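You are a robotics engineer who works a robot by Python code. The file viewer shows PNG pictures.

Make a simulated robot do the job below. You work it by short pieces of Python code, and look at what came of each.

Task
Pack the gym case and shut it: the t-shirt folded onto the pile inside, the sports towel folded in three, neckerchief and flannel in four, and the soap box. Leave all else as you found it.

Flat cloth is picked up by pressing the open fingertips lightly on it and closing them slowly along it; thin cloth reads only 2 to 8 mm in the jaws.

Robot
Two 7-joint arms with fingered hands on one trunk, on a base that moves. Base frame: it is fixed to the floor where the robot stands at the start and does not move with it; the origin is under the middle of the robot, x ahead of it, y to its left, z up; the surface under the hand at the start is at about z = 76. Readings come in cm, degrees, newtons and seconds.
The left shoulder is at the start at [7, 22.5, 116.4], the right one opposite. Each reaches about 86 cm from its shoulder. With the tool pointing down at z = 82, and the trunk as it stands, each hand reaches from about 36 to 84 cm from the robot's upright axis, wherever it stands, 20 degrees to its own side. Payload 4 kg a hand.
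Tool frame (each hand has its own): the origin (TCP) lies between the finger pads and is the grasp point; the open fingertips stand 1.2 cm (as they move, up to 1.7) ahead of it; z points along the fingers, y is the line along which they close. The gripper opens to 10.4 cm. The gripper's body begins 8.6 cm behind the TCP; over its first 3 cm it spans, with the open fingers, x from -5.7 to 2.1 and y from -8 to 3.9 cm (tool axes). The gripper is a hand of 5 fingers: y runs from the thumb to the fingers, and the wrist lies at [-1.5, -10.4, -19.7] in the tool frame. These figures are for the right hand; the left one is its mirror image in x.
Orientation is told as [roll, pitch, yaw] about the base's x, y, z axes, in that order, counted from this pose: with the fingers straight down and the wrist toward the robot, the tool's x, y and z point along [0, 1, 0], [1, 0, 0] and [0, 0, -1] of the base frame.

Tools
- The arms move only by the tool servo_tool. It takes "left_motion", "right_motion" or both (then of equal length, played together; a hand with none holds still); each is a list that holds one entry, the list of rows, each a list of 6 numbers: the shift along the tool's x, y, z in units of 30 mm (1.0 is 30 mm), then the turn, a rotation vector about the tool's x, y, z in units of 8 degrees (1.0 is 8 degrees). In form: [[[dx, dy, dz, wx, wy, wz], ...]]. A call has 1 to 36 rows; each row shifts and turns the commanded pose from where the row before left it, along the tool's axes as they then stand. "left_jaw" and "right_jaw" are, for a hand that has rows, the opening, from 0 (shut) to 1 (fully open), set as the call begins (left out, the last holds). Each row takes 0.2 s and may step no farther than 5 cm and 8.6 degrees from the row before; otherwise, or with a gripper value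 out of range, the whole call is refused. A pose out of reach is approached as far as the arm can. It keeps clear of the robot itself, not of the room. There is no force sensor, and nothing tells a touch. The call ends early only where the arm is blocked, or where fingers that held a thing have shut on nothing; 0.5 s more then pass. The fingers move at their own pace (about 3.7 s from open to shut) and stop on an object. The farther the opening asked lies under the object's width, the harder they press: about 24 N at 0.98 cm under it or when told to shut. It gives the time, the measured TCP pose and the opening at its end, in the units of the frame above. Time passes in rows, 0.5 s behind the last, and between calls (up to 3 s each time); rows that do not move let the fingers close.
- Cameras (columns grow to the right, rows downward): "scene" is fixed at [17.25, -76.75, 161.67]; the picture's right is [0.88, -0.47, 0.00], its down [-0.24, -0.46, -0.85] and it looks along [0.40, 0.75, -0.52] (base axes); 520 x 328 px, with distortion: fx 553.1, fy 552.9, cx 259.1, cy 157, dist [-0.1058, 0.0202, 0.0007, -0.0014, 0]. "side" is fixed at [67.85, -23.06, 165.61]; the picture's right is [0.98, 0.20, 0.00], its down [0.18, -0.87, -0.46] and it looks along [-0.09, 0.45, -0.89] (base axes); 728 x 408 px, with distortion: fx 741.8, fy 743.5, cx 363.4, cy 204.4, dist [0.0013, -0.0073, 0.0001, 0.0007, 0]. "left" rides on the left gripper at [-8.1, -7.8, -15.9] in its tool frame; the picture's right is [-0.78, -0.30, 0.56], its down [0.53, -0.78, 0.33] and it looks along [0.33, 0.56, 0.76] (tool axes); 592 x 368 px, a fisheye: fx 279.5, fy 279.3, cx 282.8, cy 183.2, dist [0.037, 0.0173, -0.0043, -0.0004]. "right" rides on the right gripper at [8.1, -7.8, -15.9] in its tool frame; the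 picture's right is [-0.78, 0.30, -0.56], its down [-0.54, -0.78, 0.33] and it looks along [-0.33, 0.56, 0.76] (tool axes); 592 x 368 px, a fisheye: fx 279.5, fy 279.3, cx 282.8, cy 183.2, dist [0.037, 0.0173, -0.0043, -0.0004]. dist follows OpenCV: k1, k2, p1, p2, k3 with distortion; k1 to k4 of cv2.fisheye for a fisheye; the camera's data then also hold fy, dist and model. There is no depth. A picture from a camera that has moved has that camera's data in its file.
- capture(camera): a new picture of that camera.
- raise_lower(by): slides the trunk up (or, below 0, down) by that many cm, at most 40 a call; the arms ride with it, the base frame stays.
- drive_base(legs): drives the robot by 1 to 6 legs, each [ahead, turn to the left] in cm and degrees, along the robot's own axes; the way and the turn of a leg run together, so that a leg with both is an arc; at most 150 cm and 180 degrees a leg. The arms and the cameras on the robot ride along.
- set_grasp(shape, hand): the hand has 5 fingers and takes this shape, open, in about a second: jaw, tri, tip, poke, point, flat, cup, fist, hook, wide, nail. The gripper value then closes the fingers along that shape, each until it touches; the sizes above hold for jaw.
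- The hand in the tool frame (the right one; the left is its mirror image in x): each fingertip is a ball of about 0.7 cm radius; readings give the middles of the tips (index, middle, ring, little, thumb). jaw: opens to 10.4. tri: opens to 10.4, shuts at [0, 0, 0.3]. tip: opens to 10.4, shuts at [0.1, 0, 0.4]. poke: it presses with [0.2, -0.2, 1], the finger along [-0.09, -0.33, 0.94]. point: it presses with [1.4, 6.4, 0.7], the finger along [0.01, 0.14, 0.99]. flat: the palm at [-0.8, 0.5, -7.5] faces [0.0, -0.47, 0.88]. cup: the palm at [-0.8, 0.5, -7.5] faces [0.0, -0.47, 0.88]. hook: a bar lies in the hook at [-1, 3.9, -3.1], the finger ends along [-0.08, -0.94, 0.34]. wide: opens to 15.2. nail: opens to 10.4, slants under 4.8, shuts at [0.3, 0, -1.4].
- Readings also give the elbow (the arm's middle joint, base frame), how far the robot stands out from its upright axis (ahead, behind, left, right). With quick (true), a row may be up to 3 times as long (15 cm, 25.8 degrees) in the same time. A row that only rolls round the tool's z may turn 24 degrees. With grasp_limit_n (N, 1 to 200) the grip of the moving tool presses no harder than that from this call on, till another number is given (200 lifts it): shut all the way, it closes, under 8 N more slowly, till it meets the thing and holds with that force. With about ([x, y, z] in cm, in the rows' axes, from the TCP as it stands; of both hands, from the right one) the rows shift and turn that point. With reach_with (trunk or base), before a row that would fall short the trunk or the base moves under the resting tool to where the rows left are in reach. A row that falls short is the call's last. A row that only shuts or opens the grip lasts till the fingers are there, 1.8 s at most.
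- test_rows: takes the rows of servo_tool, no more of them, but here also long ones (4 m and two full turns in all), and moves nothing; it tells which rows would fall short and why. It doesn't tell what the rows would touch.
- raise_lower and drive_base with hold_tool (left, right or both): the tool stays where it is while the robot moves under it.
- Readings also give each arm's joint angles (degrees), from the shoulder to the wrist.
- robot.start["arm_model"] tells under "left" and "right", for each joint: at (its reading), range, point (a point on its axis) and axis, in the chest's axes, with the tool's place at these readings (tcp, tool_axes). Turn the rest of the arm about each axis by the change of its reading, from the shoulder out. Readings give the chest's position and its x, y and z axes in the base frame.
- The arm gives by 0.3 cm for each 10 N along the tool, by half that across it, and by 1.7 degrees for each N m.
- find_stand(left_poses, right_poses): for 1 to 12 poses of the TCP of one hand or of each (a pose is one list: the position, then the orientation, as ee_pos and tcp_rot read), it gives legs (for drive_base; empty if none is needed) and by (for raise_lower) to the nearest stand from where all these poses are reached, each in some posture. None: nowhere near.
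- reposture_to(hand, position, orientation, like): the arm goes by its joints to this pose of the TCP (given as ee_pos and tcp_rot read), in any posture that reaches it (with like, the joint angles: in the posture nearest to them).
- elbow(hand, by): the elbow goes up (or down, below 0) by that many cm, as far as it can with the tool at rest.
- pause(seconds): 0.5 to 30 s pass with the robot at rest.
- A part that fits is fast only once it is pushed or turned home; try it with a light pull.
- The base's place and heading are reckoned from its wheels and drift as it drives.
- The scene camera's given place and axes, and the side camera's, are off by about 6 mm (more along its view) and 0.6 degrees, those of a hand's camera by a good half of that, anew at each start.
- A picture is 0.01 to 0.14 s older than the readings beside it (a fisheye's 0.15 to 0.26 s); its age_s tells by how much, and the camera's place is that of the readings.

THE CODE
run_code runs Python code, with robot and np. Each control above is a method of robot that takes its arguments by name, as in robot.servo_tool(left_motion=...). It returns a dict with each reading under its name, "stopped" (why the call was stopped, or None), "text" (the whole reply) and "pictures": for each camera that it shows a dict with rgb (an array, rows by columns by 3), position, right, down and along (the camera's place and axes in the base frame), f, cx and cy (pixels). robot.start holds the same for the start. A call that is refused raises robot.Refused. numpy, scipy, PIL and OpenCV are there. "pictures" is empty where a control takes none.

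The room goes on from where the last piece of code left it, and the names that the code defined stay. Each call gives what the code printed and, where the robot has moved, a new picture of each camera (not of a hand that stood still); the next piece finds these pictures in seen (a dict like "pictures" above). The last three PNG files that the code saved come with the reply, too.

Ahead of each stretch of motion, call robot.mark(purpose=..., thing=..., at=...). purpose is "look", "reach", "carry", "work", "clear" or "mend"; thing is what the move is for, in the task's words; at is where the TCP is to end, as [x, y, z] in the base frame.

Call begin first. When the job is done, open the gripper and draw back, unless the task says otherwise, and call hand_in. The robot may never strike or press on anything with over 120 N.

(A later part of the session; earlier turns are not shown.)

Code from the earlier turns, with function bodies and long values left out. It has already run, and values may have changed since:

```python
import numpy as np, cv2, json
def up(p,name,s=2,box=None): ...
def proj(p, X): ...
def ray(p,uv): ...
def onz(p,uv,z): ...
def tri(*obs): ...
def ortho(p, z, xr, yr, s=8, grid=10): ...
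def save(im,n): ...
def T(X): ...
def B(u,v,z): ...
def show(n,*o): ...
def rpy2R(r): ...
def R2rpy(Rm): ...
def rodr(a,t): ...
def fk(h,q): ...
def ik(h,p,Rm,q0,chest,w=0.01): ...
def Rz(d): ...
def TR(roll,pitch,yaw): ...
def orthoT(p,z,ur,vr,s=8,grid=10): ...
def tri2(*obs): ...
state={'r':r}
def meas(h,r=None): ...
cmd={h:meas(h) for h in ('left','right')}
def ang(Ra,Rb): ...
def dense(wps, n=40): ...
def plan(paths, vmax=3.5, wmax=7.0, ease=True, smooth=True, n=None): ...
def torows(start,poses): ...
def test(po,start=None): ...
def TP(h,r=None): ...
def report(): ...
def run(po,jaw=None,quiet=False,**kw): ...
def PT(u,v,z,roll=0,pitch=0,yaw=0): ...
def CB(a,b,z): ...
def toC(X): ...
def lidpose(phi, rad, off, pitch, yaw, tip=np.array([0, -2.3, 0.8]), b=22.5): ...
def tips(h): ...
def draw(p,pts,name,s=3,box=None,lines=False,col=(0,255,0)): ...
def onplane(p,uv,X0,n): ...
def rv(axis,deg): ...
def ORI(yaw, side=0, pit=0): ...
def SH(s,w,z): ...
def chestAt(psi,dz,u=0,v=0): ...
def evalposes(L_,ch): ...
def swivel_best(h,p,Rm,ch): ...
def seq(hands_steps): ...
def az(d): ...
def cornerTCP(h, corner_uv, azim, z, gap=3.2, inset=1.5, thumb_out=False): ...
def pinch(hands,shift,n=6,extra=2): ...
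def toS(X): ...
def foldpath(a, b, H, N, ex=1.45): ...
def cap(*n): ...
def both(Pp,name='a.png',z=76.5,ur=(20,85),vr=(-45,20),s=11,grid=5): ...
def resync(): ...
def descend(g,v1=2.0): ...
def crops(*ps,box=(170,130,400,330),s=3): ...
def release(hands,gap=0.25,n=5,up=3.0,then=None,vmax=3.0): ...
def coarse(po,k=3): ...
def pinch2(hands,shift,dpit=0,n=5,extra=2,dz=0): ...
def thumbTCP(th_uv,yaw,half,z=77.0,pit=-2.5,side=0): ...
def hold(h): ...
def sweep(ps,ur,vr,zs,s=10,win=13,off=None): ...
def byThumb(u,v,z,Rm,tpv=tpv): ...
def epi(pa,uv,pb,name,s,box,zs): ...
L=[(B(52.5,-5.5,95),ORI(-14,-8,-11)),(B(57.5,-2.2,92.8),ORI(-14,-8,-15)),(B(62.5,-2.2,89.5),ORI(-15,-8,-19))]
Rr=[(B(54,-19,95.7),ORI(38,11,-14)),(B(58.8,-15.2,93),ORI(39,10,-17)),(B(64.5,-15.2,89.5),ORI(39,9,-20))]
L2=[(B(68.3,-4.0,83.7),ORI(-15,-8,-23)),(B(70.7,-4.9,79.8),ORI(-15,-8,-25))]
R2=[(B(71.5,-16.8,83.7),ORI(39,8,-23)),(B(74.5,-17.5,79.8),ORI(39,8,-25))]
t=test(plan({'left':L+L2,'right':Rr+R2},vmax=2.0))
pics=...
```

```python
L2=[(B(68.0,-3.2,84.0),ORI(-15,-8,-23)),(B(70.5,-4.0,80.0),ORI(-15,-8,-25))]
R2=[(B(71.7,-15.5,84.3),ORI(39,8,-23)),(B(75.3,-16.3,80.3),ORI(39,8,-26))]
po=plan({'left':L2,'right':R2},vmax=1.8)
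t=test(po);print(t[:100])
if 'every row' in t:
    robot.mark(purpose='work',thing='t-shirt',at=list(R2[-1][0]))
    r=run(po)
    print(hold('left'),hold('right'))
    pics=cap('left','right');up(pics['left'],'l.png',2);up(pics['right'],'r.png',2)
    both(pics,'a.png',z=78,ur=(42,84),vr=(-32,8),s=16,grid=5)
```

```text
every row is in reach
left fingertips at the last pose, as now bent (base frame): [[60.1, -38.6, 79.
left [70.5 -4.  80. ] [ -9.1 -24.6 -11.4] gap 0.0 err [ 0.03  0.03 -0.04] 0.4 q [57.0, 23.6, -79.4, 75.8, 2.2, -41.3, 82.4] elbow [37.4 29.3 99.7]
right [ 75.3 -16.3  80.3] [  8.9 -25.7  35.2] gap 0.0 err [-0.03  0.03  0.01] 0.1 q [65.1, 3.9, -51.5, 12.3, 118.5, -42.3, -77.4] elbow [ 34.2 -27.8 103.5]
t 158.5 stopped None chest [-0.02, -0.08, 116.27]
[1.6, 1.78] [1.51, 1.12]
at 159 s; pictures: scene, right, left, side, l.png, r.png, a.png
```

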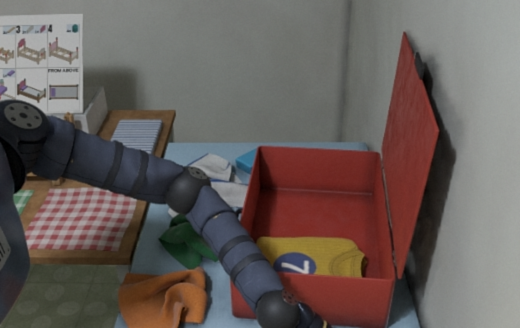

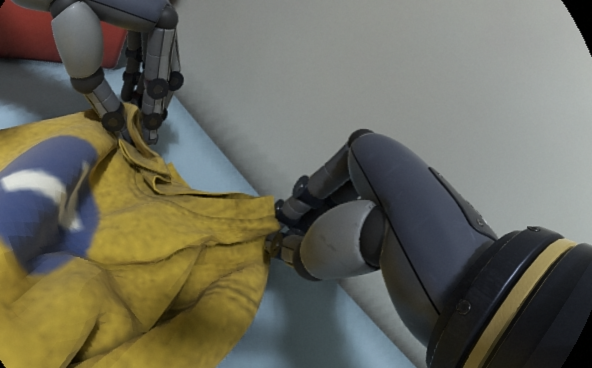

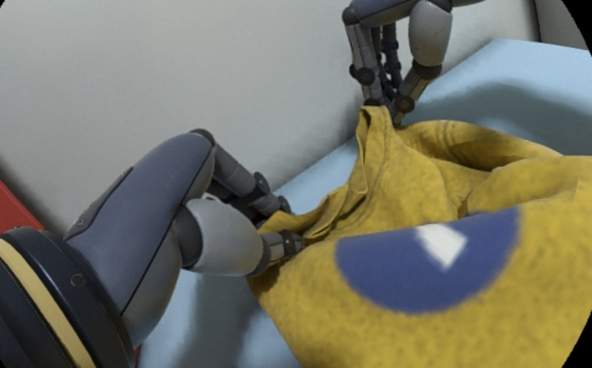

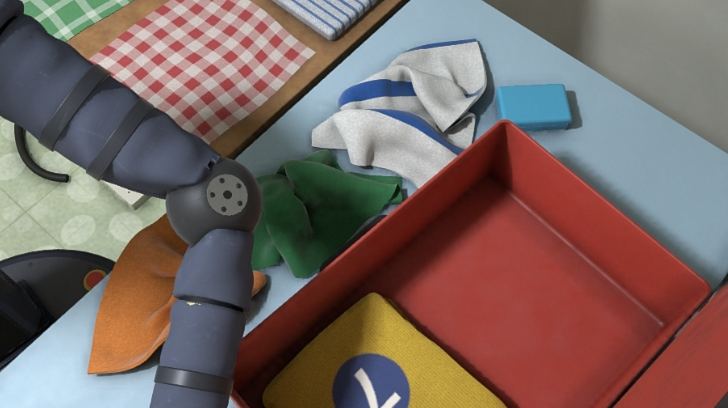

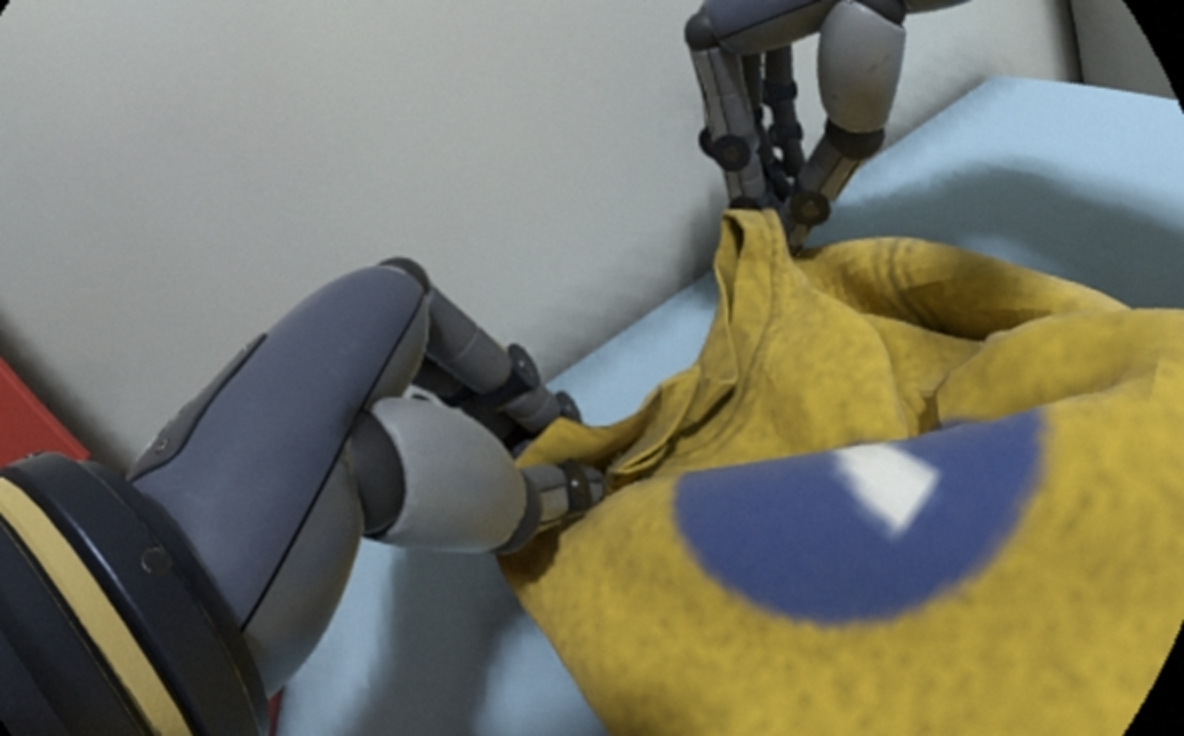

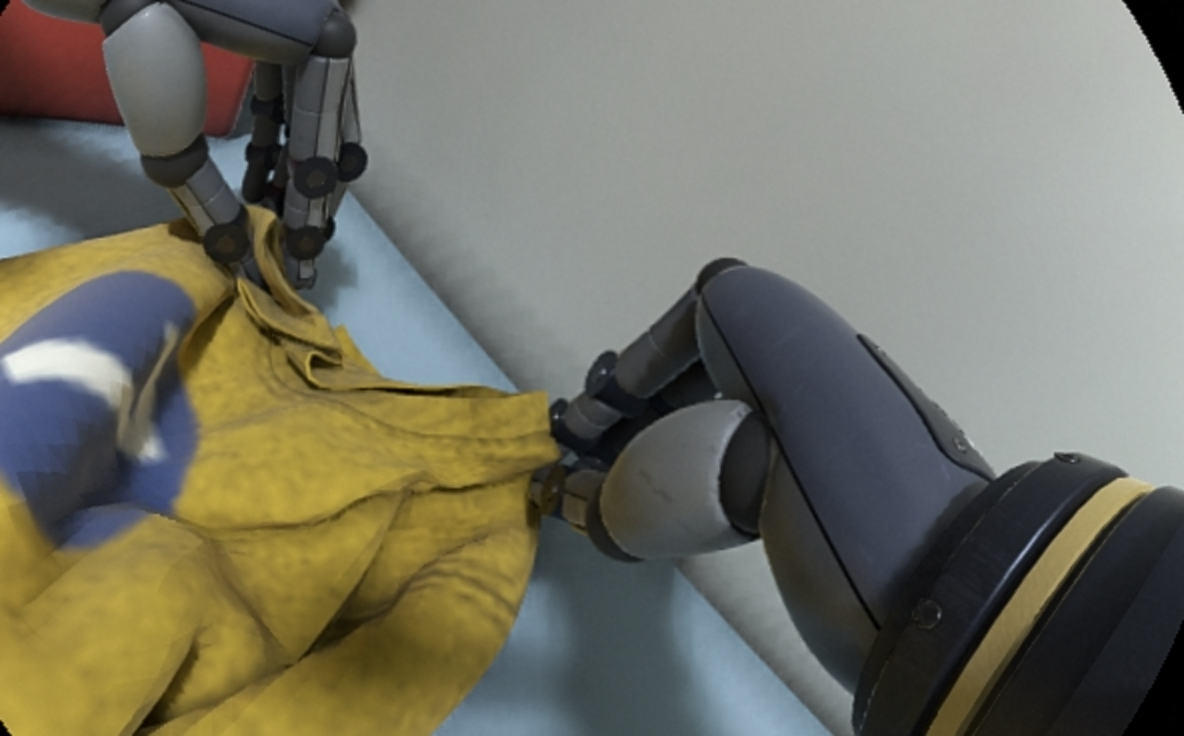

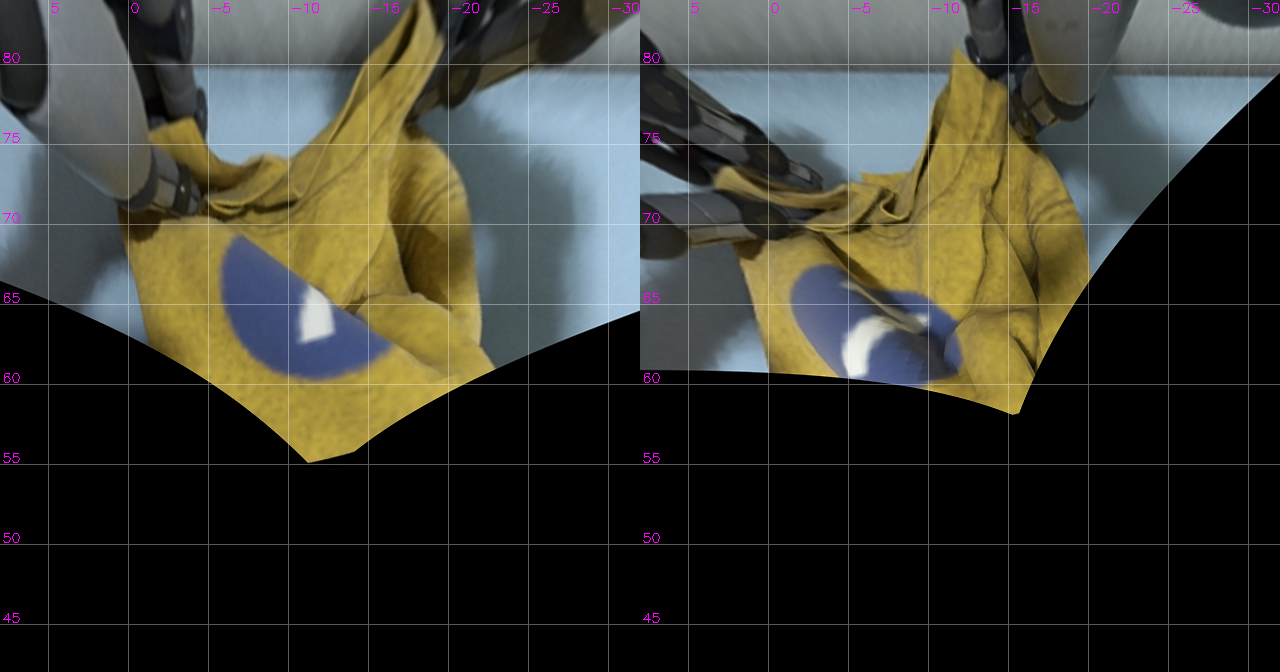

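```python
Lp,Rp=pics['left'],pics['right']
def s2(n,a,b): return show(n,(Lp,np.array(a)/2),(Rp,np.array(b)/2))
s2('7 foot',(915,505),(5,368))
s2('circle top-left',(678,480),(185,285))
s2('collar tip R',(725,212),(545,393))
s2('left top',(560,420),(265,207))
s2('wrinkle',(900,270),(470,585))
s2('ridge R',(1000,335),(200,530))
```

```text
7 foot [ 48.02 -38.14  82.5 ] [0.09, 0.09] table [ 60.5 -10.1  82.5]
circle top-left [ 54.29 -37.78  81.43] [0.06, 0.06] table [65.8 -6.7 81.4]
collar tip R [ 58.16 -48.61  82.61] [0.18, 0.18] table [ 74.4 -14.3  82.6]
left top [ 57.75 -37.66  83.04] [0.1, 0.1] table [68.8 -4.9 83. ]
wrinkle [ 52.21 -49.23  79.49] [0.12, 0.12] table [ 69.5 -17.7  79.5]
ridge R [ 47.79 -43.49  82.13] [0.31, 0.31] table [ 62.9 -14.9  82.1]
at 159 s; pictures: none, as the robot has not moved
```

```python
L2=[(B(72.3,-3.2,79.2),ORI(-15,-8,-27))]
R2=[(B(76.3,-19.0,79.2),ORI(37,8,-32))]
po=plan({'left':L2,'right':R2},vmax=1.0)
t=test(po);print(t[:300])
if 'every row' in t:
    robot.mark(purpose='work',thing='t-shirt',at=list(R2[-1][0]))
    r=run(po)
    print(hold('left'),hold('right'))
    pics=cap('left','right');up(pics['left'],'l.png',2);up(pics['right'],'r.png',2)
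    both(pics,'a.png',z=79,ur=(52,84),vr=(-32,8),s=16,grid=5)
```

```text
right hand would fall short: row 2, 3 (row 2: the arm is stretched; short by 1.1 cm and 2.0 degrees; the last pose is in reach with the trunk moved by -5.0 cm; with reach_with the robot looks for a place from which the rows are in reach)
left fingertips at the last pose, as now bent (base frame): [[
at 159 s; pictures: scene, side
```

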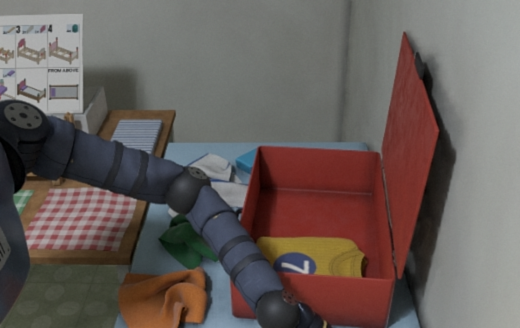

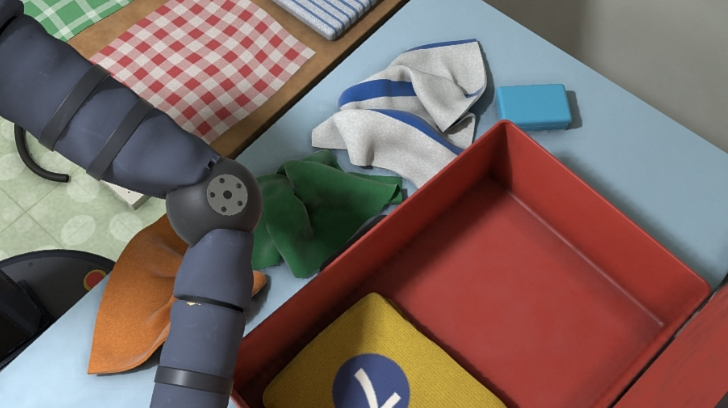

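```python
for yw,sd,pt in [(30,8,-25),(25,8,-25),(25,4,-20),(30,8,-18),(20,8,-25),(30,2,-25),(37,4,-20)]:
    R2=[(B(76.3,-19.0,79.2),ORI(yw,sd,pt))]
    print(yw,sd,pt,test(plan({'left':L2,'right':R2},vmax=1.0))[:150].split('\n')[0])
```

```text
30 8 -25 every row is in reach
25 8 -25 every row is in reach
25 4 -20 every row is in reach
30 8 -18 right hand would fall short: row 3 (row 3: the arm is stretched; short by 0.9 cm and 3.0 degrees; the last pose is in reach with the trunk moved by -5
20 8 -25 every row is in reach
30 2 -25 every row is in reach
37 4 -20 right hand would fall short: row 2, 3 (row 2: the arm is stretched; short by 1.1 cm and 2.0 degrees; the last pose is in reach with the trunk moved by
at 159 s; pictures: scene, side
```

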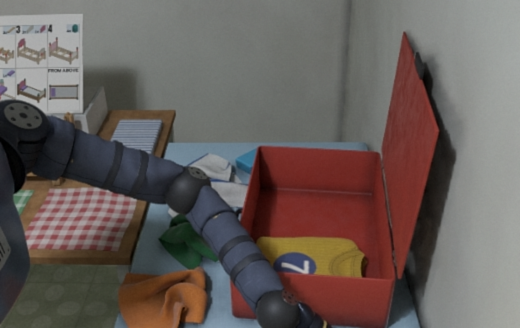

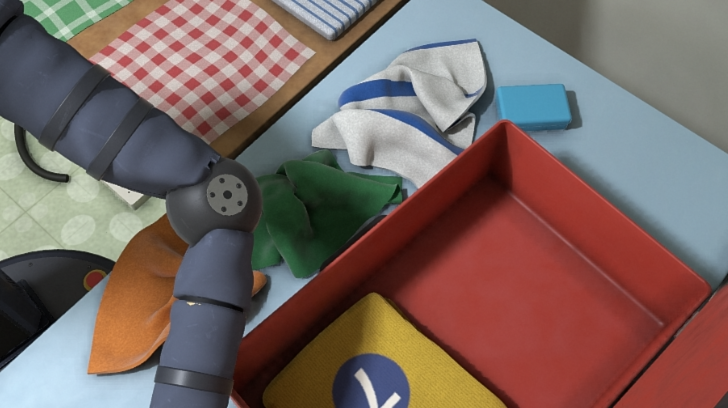

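```python
R2=[(B(76.3,-19.0,79.2),ORI(26,8,-25))]
robot.mark(purpose='work',thing='t-shirt',at=list(R2[-1][0]))
r=run(plan({'left':L2,'right':R2},vmax=1.0,wmax=4))
print(hold('left'),hold('right'))
pics=cap('left','right');up(pics['left'],'l.png',2);up(pics['right'],'r.png',2)
both(pics,'a.png',z=79,ur=(52,84),vr=(-32,8),s=16,grid=5)
```

```text
left [72.3 -3.2 79.2] [ -9.3 -26.7 -11. ] gap 0.0 err [-0.05  0.03 -0.04] 0.4 q [55.6, 22.6, -77.9, 71.1, -2.3, -37.1, 84.3] elbow [37.1 28.8 99. ]
right [ 76.2 -18.8  79.2] [  8.8 -24.8  22.5] gap 0.0 err [-0.07  0.22  0.04] 0.2 q [60.2, 11.8, -59.9, 30.6, 109.3, -25.2, -52.8] elbow [ 31.9 -32.  100.9]
t 159.9 stopped None chest [0.03, 0.0, 116.26]
[1.6, 1.78] [1.51, 1.12]
at 160 s; pictures: scene, right, left, side, l.png, r.png, a.png
```

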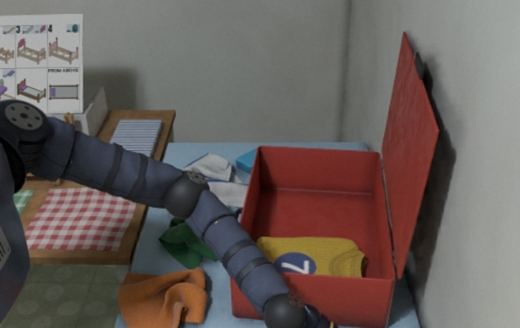

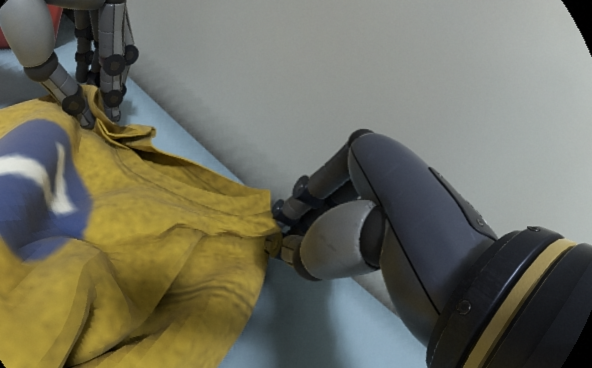

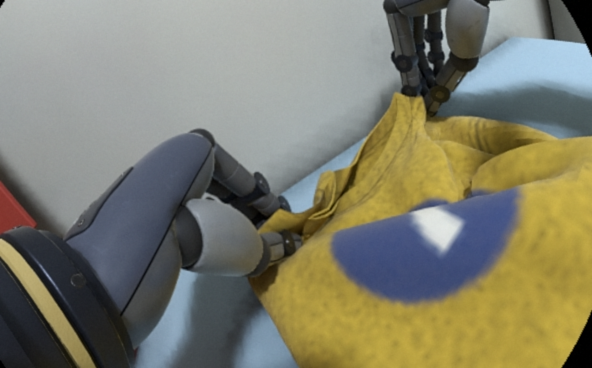

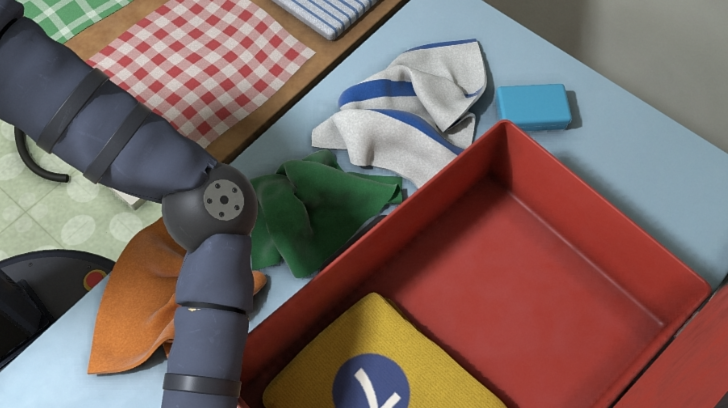

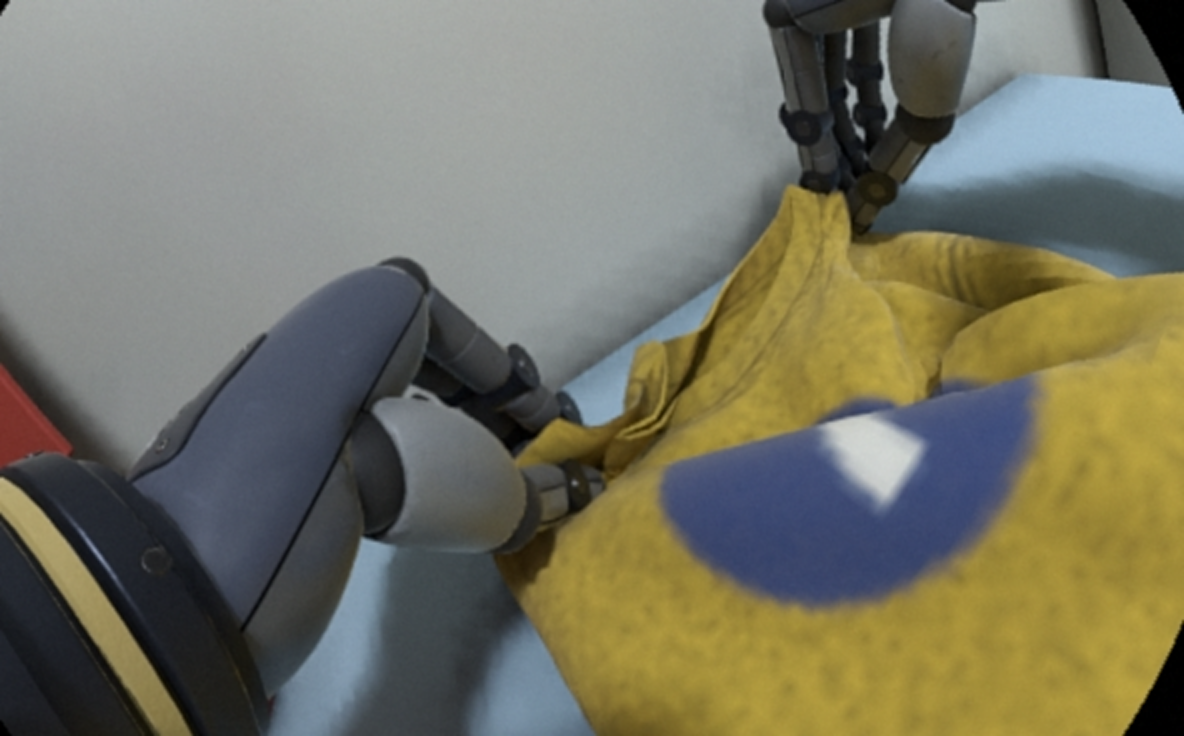

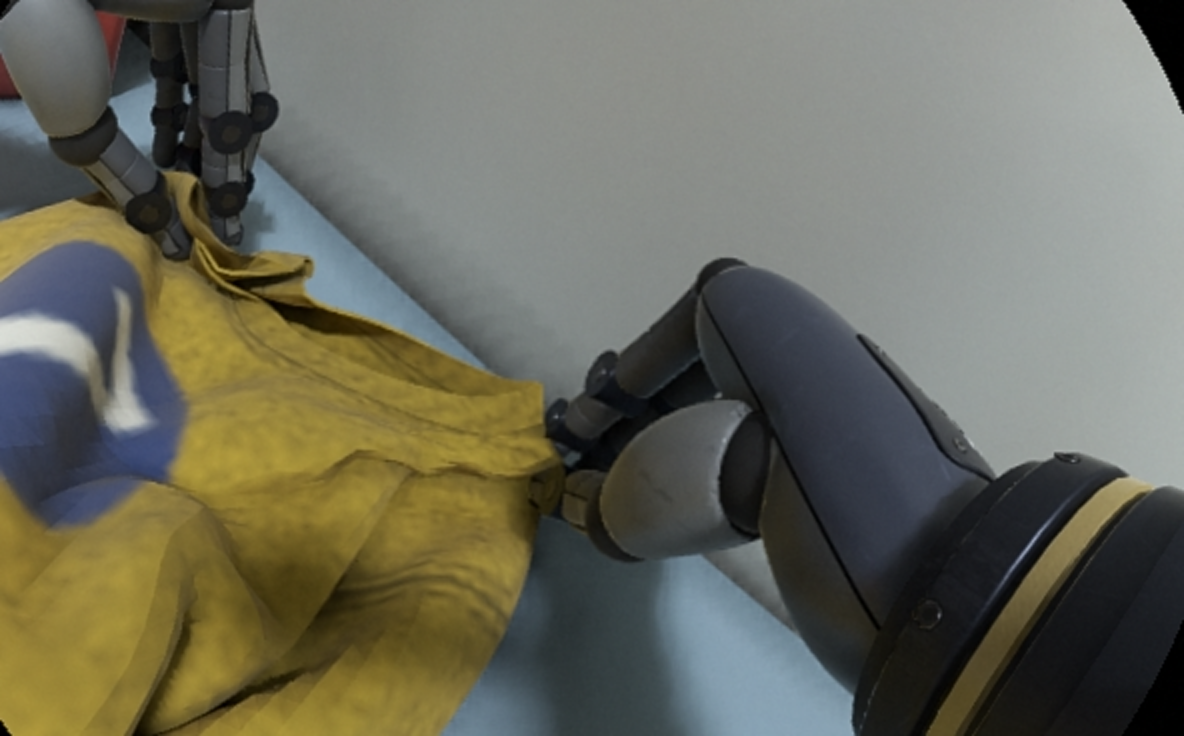

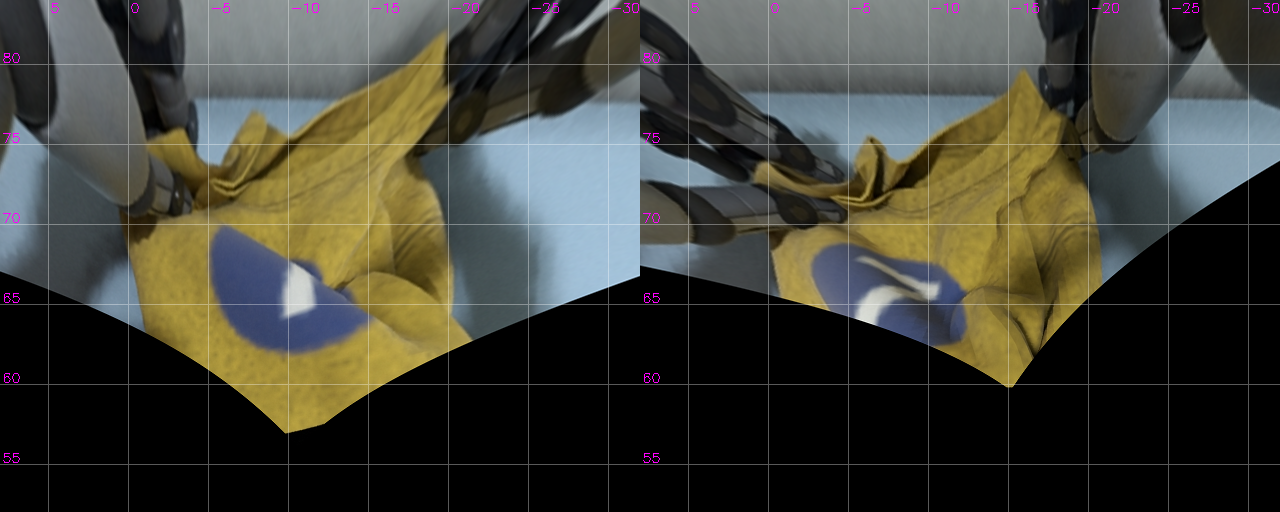

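```python
hs=['left','right']
po={h:[cmd[h]]*5 for h in hs}
c0=dict(cmd)
p2=seq([({'left':[(B(73.3,-3.0,80.8),cmd['left'][1]),(B(75.6,-2.5,83.5),cmd['left'][1]),(B(74,-1.5,88),ORI(-12,-6,-25))],
          'right':[(B(76.4,-19.0,81.0),cmd['right'][1]),(B(77,-19.2,84),cmd['right'][1]),(B(75,-20.5,88),ORI(24,6,-25))]},dict(vmax=1.6,ease=False)),
        ({'left':[(B(62,0,93),ORI(-5,-3,-15))],'right':[(B(65,-24,93),ORI(20,3,-15))]},dict(vmax=3))])
for h in hs: po[h]+=p2[h]
t=test(po);print(t[:200])
if 'every row' in t:
    robot.mark(purpose='clear',thing='t-shirt',at=list(po['right'][-1][0]))
    r=run(po,{'left':0.3,'right':0.3},grasp_limit_n=200)
    pics=cap('left','right');up(pics['left'],'l.png',2);up(pics['right'],'r.png',2)
    both(pics,'a.png',z=78,ur=(42,84),vr=(-32,8),s=16,grid=5)
```

```text
every row is in reach
left fingertips at the last pose, as now bent (base frame): [[54.7, -30.9, 92.7], [55.5, -29.5, 92.6], [55.9, -27.7, 92.7], [56.5, -26.3, 93.9], [53.7, -29.7, 92.4]]
right finger
left [62.1  0.2 93. ] [ -3.1 -14.9  -4.2] gap 3.06 err [ 0.06  0.15 -0.03] 0.1 q [70.2, 32.5, -78.3, 105.9, 24.8, -78.5, 77.9] elbow [ 39.   33.8 107. ]
right [ 64.9 -23.9  93. ] [  2.9 -14.8  19.4] gap 3.06 err [-0.1   0.09  0.04] 0.3 q [79.2, 44.7, -86.4, 88.5, 63.7, -36.3, 27.6] elbow [ 25.5 -48.  111.9]
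t 165.2 stopped None chest [0.02, -0.03, 116.38]
at 165 s; pictures: scene, right, left, side, l.png, r.png, a.png
```

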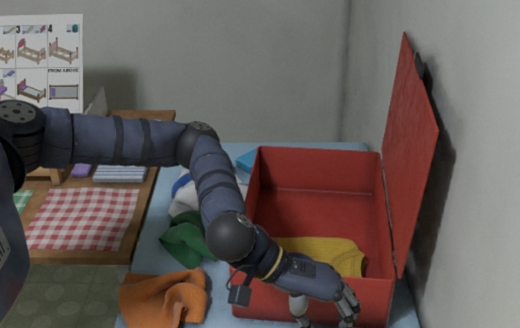

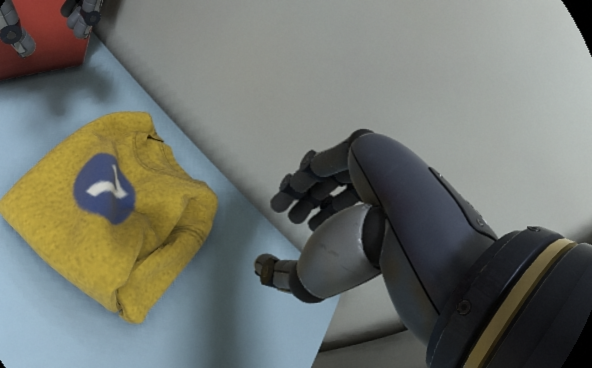

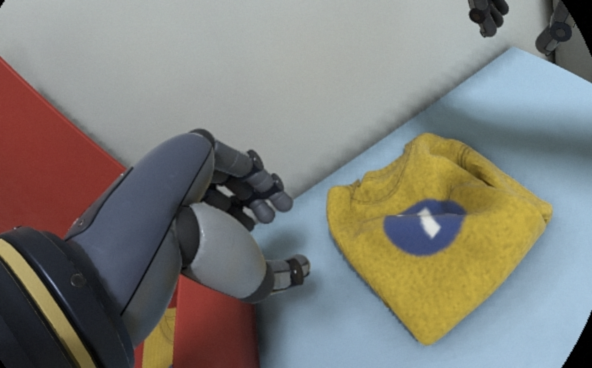

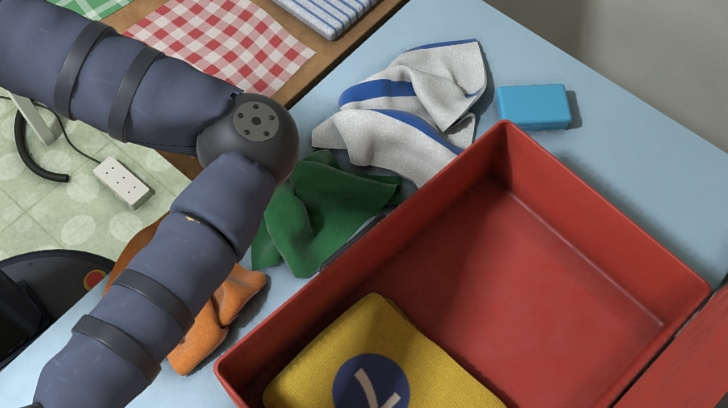

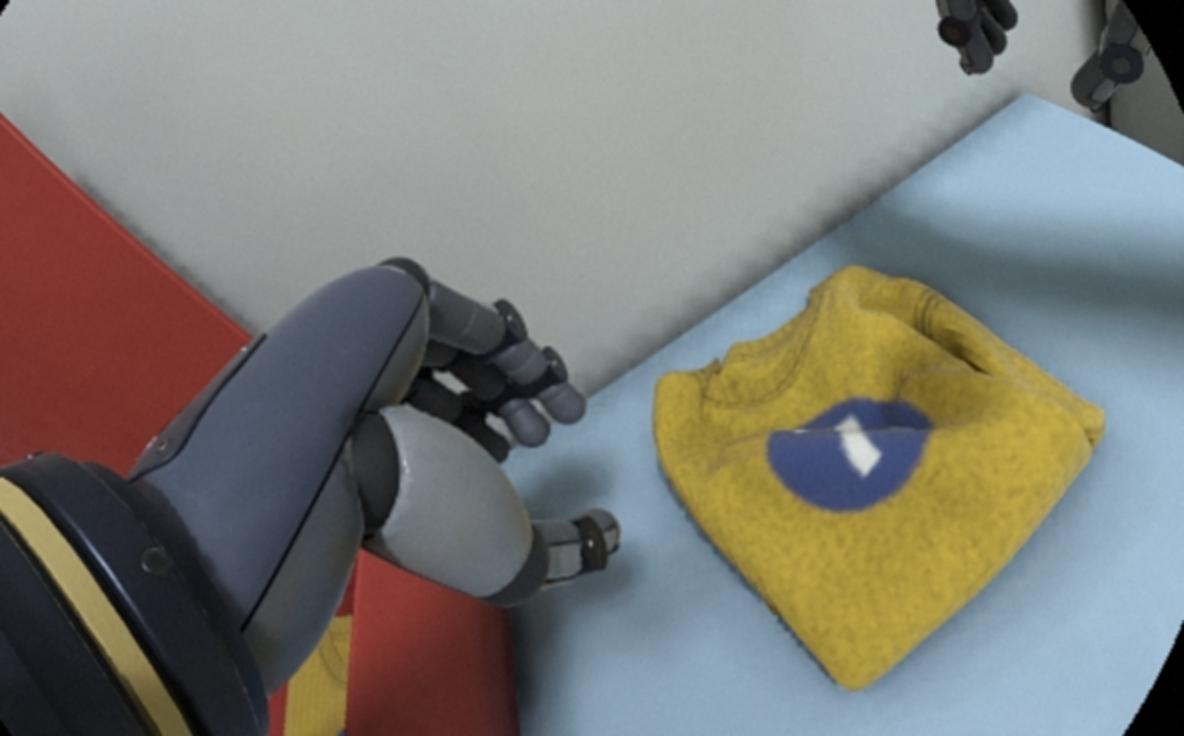

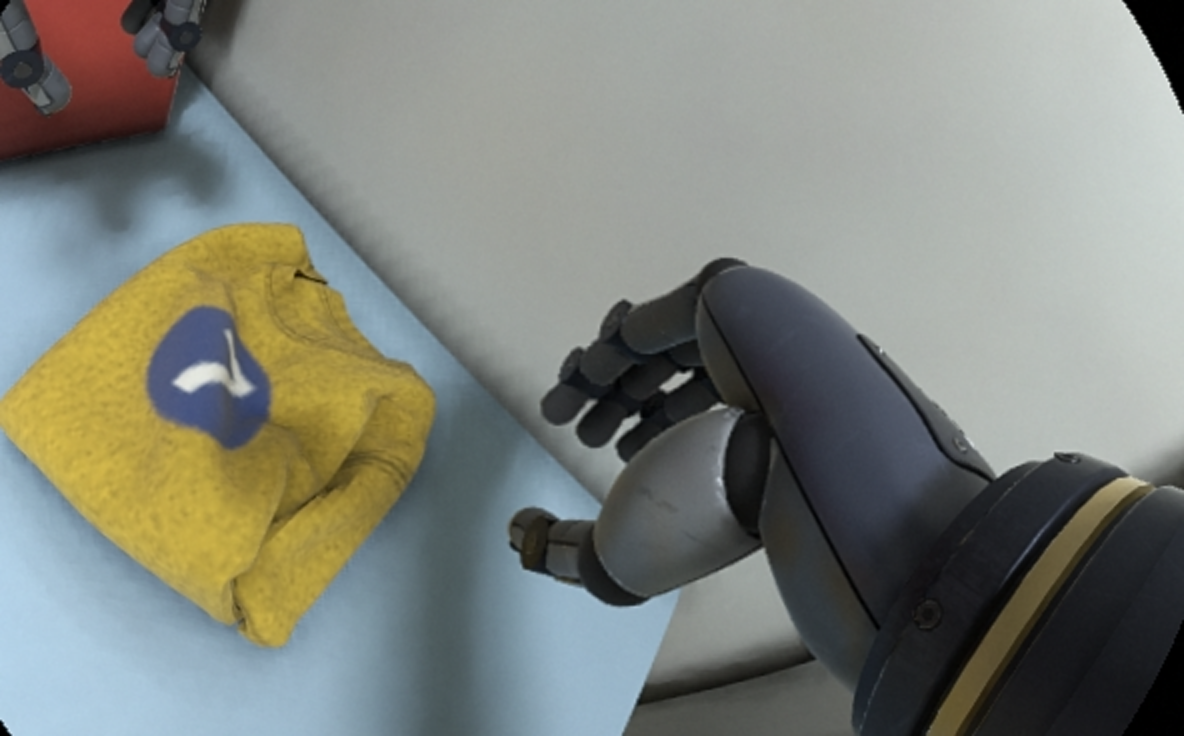

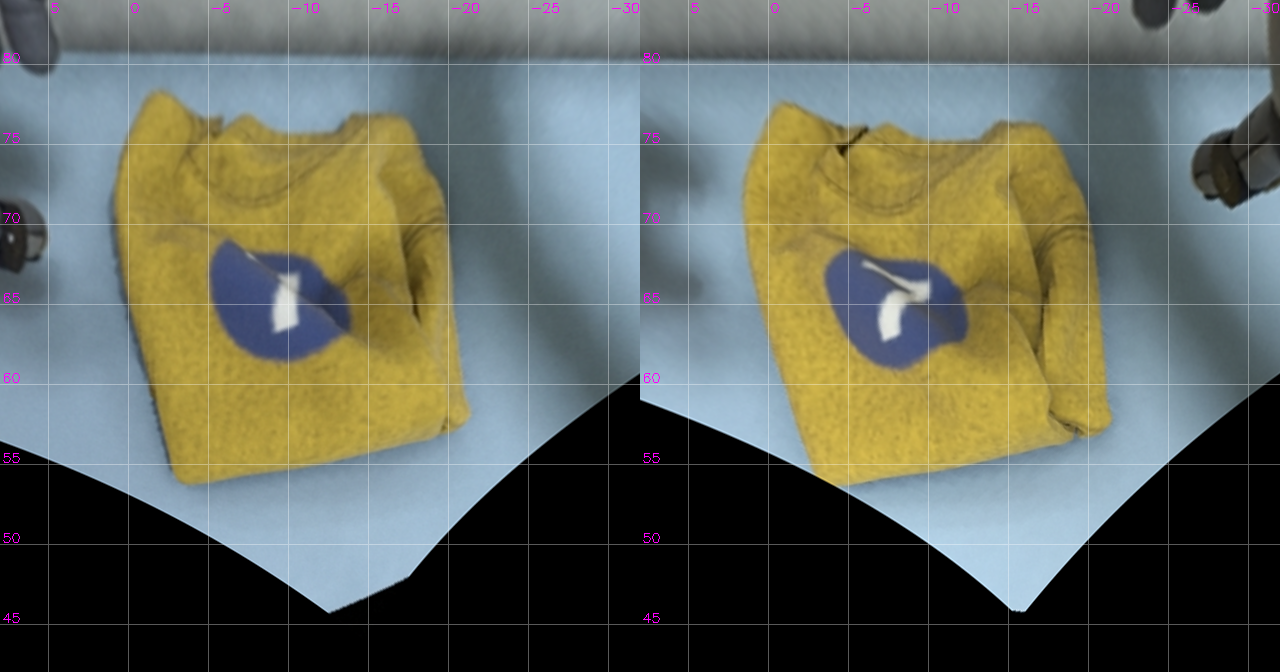

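```python
Lp,Rp=pics['left'],pics['right']
s2('corner R',(1100,420),(272,642))
s2('notch R',(1088,432),(238,612))
s2('corner L',(852,686),(2,410))
s2('7 foot',(872,467),(178,383))
s2('circle TL',(769,436),(205,307))
s2('sh L',(662,378),(297,227))
s2('sh R',(855,268),(420,372))
s2('collar nick',(715,365),(300,272))
up(Lp,'l.png',5,(390,170,570,360));up(Rp,'r.png',5,(0,160,200,340))
print(state['r']['text'])
```

```text
corner R [ 40.26 -46.33  77.72] [0.14, 0.14] table [ 57.7 -21.   77.7]
notch R [ 40.68 -44.28  79.91] [0.11, 0.11] table [ 57.  -19.   79.9]
corner L [ 45.76 -29.12  77.59] [0.05, 0.05] table [54.1 -3.3 77.6]
7 foot [ 49.21 -37.91  82.05] [0.07, 0.07] table [61.4 -9.3 82. ]
circle TL [ 54.49 -37.14  82.04] [0.45, 0.45] table [65.7 -6.1 82. ]
sh L [ 65.5  -38.75  79.82] [0.12, 0.12] table [76.1 -2.1 79.8]
sh R [ 56.21 -49.57  81.5 ] [0.27, 0.27] table [ 73.2 -16.1  81.5]
collar nick [ 61.63 -40.61  80.23] [0.39, 0.39] table [73.6 -5.6 80.2]
time_s: 165.2
left_ee_pos: [54.35, -29.95, 92.97]
left_tcp_rot: [-3.1, -14.9, -33.2]
left_finger_gap: 3.06
left_shape: jaw
left_fingertips: [[-0.58, 2.34, 0.38], [1.08, 2.33, 0.38], [2.77, 2.24, 0.0], [4.37, 2.52, -1.28], [0.0, -2.36, 0.31]]
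left_joint angles: [70.2, 32.5, -78.3, 105.9, 24.8, -78.5, 77.9]
left_elbow: [50.5, 10.6, 107.0]
right_ee_pos: [45.17, -52.38, 93.04]
right_tcp_rot: [2.9, -14.8, -9.6]
right_finger_gap: 3.06
right_shape: jaw
right_fingertips: [[0.6, 2.23, 0.43], [-1.15, 2.22, 0.41], [-2.74, 2.28, 0.0], [-4.29, 2.5, -1.24], [-0.06, -2.36, 0.26]]
right_joint angles: [79.2, 44.7, -86.4, 88.5, 63.7, -36.3, 27.6]
right_elbow: [-1.0, -54.3, 111.9]
left joints allow a turn about the tool's z of: [220.0, -110.0]
right joints allow a turn about the tool's z of: [160.0, -10.0]
trunk travel left (down, up): [-65.9, 28.1]
robot x, y, heading: [0.01, 0.02, -36.2]
stands out: [73.0, 27.0, 45.0, 51.0]
chest position: [0.02, -0.03, 116.38]
chest axes: [[0.8039, -0.5948, -0.0001], [0.5948, 0.8039, 0.0001], [0.0, -0.0002, 1.0]]
at 165 s; pictures: l.png, r.png
```

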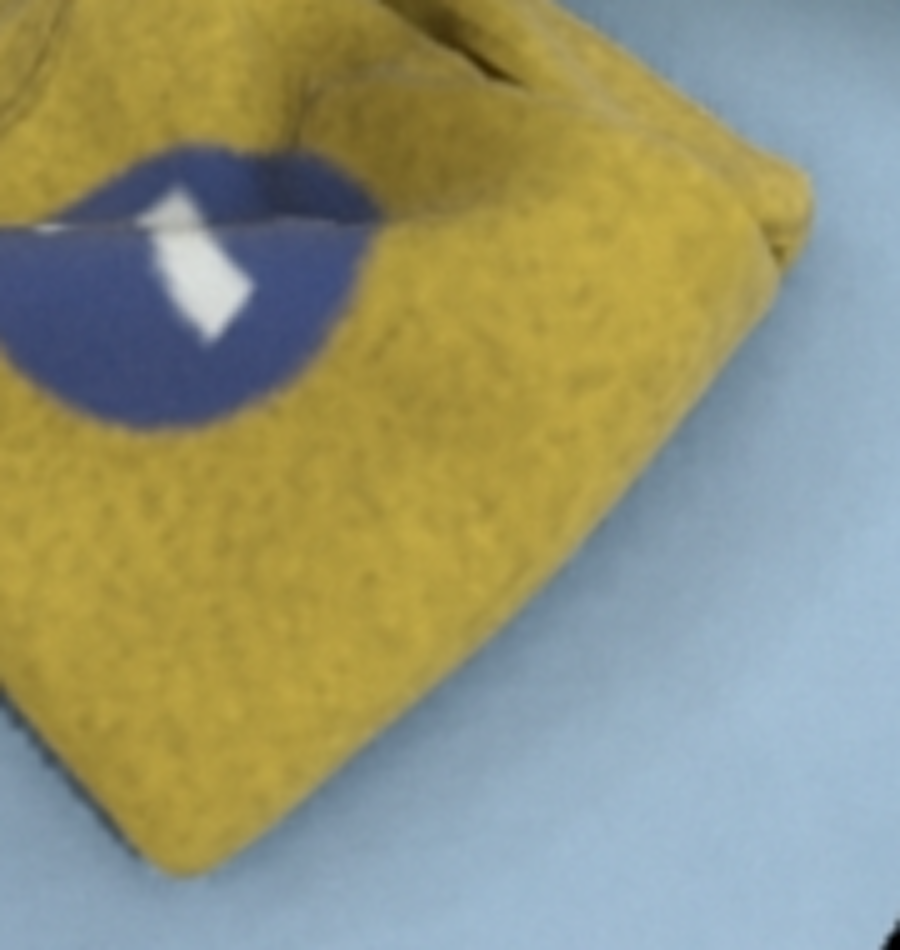

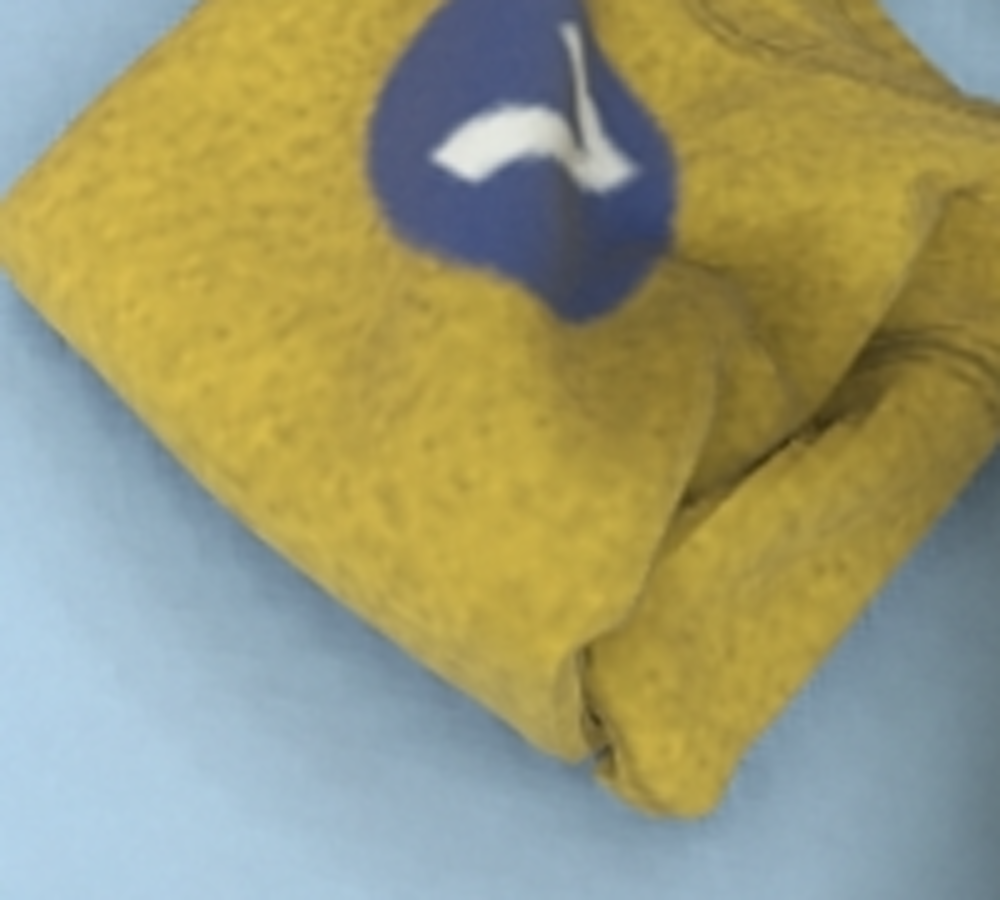

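```python
p,Rm=meas('right')
q=dict(Rp)
im=cv2.resize(Rp['rgb'],None,fx=2,fy=2,interpolation=cv2.INTER_CUBIC).copy()
for y in range(-10,9,2):
    for z in range(-14,3,2):
        uv=np.array(proj(Rp,p+Rm@np.array([0,y,z]))).ravel()*2
        if 0<uv[0]<1184 and 0<uv[1]<736:
            cv2.circle(im,tuple(int(a) for a in uv),2,(255,0,255),-1);cv2.putText(im,f'{y},{z}',(int(uv[0])+2,int(uv[1])-2),0,0.33,(255,255,0),1)
save(cv2.resize(im[200:736,450:1184],None,fx=1.7,fy=1.7),'a.png')
up(cap('side')['side'],'s.png',2)
```

```text
at 165 s; pictures: a.png, s.png
```

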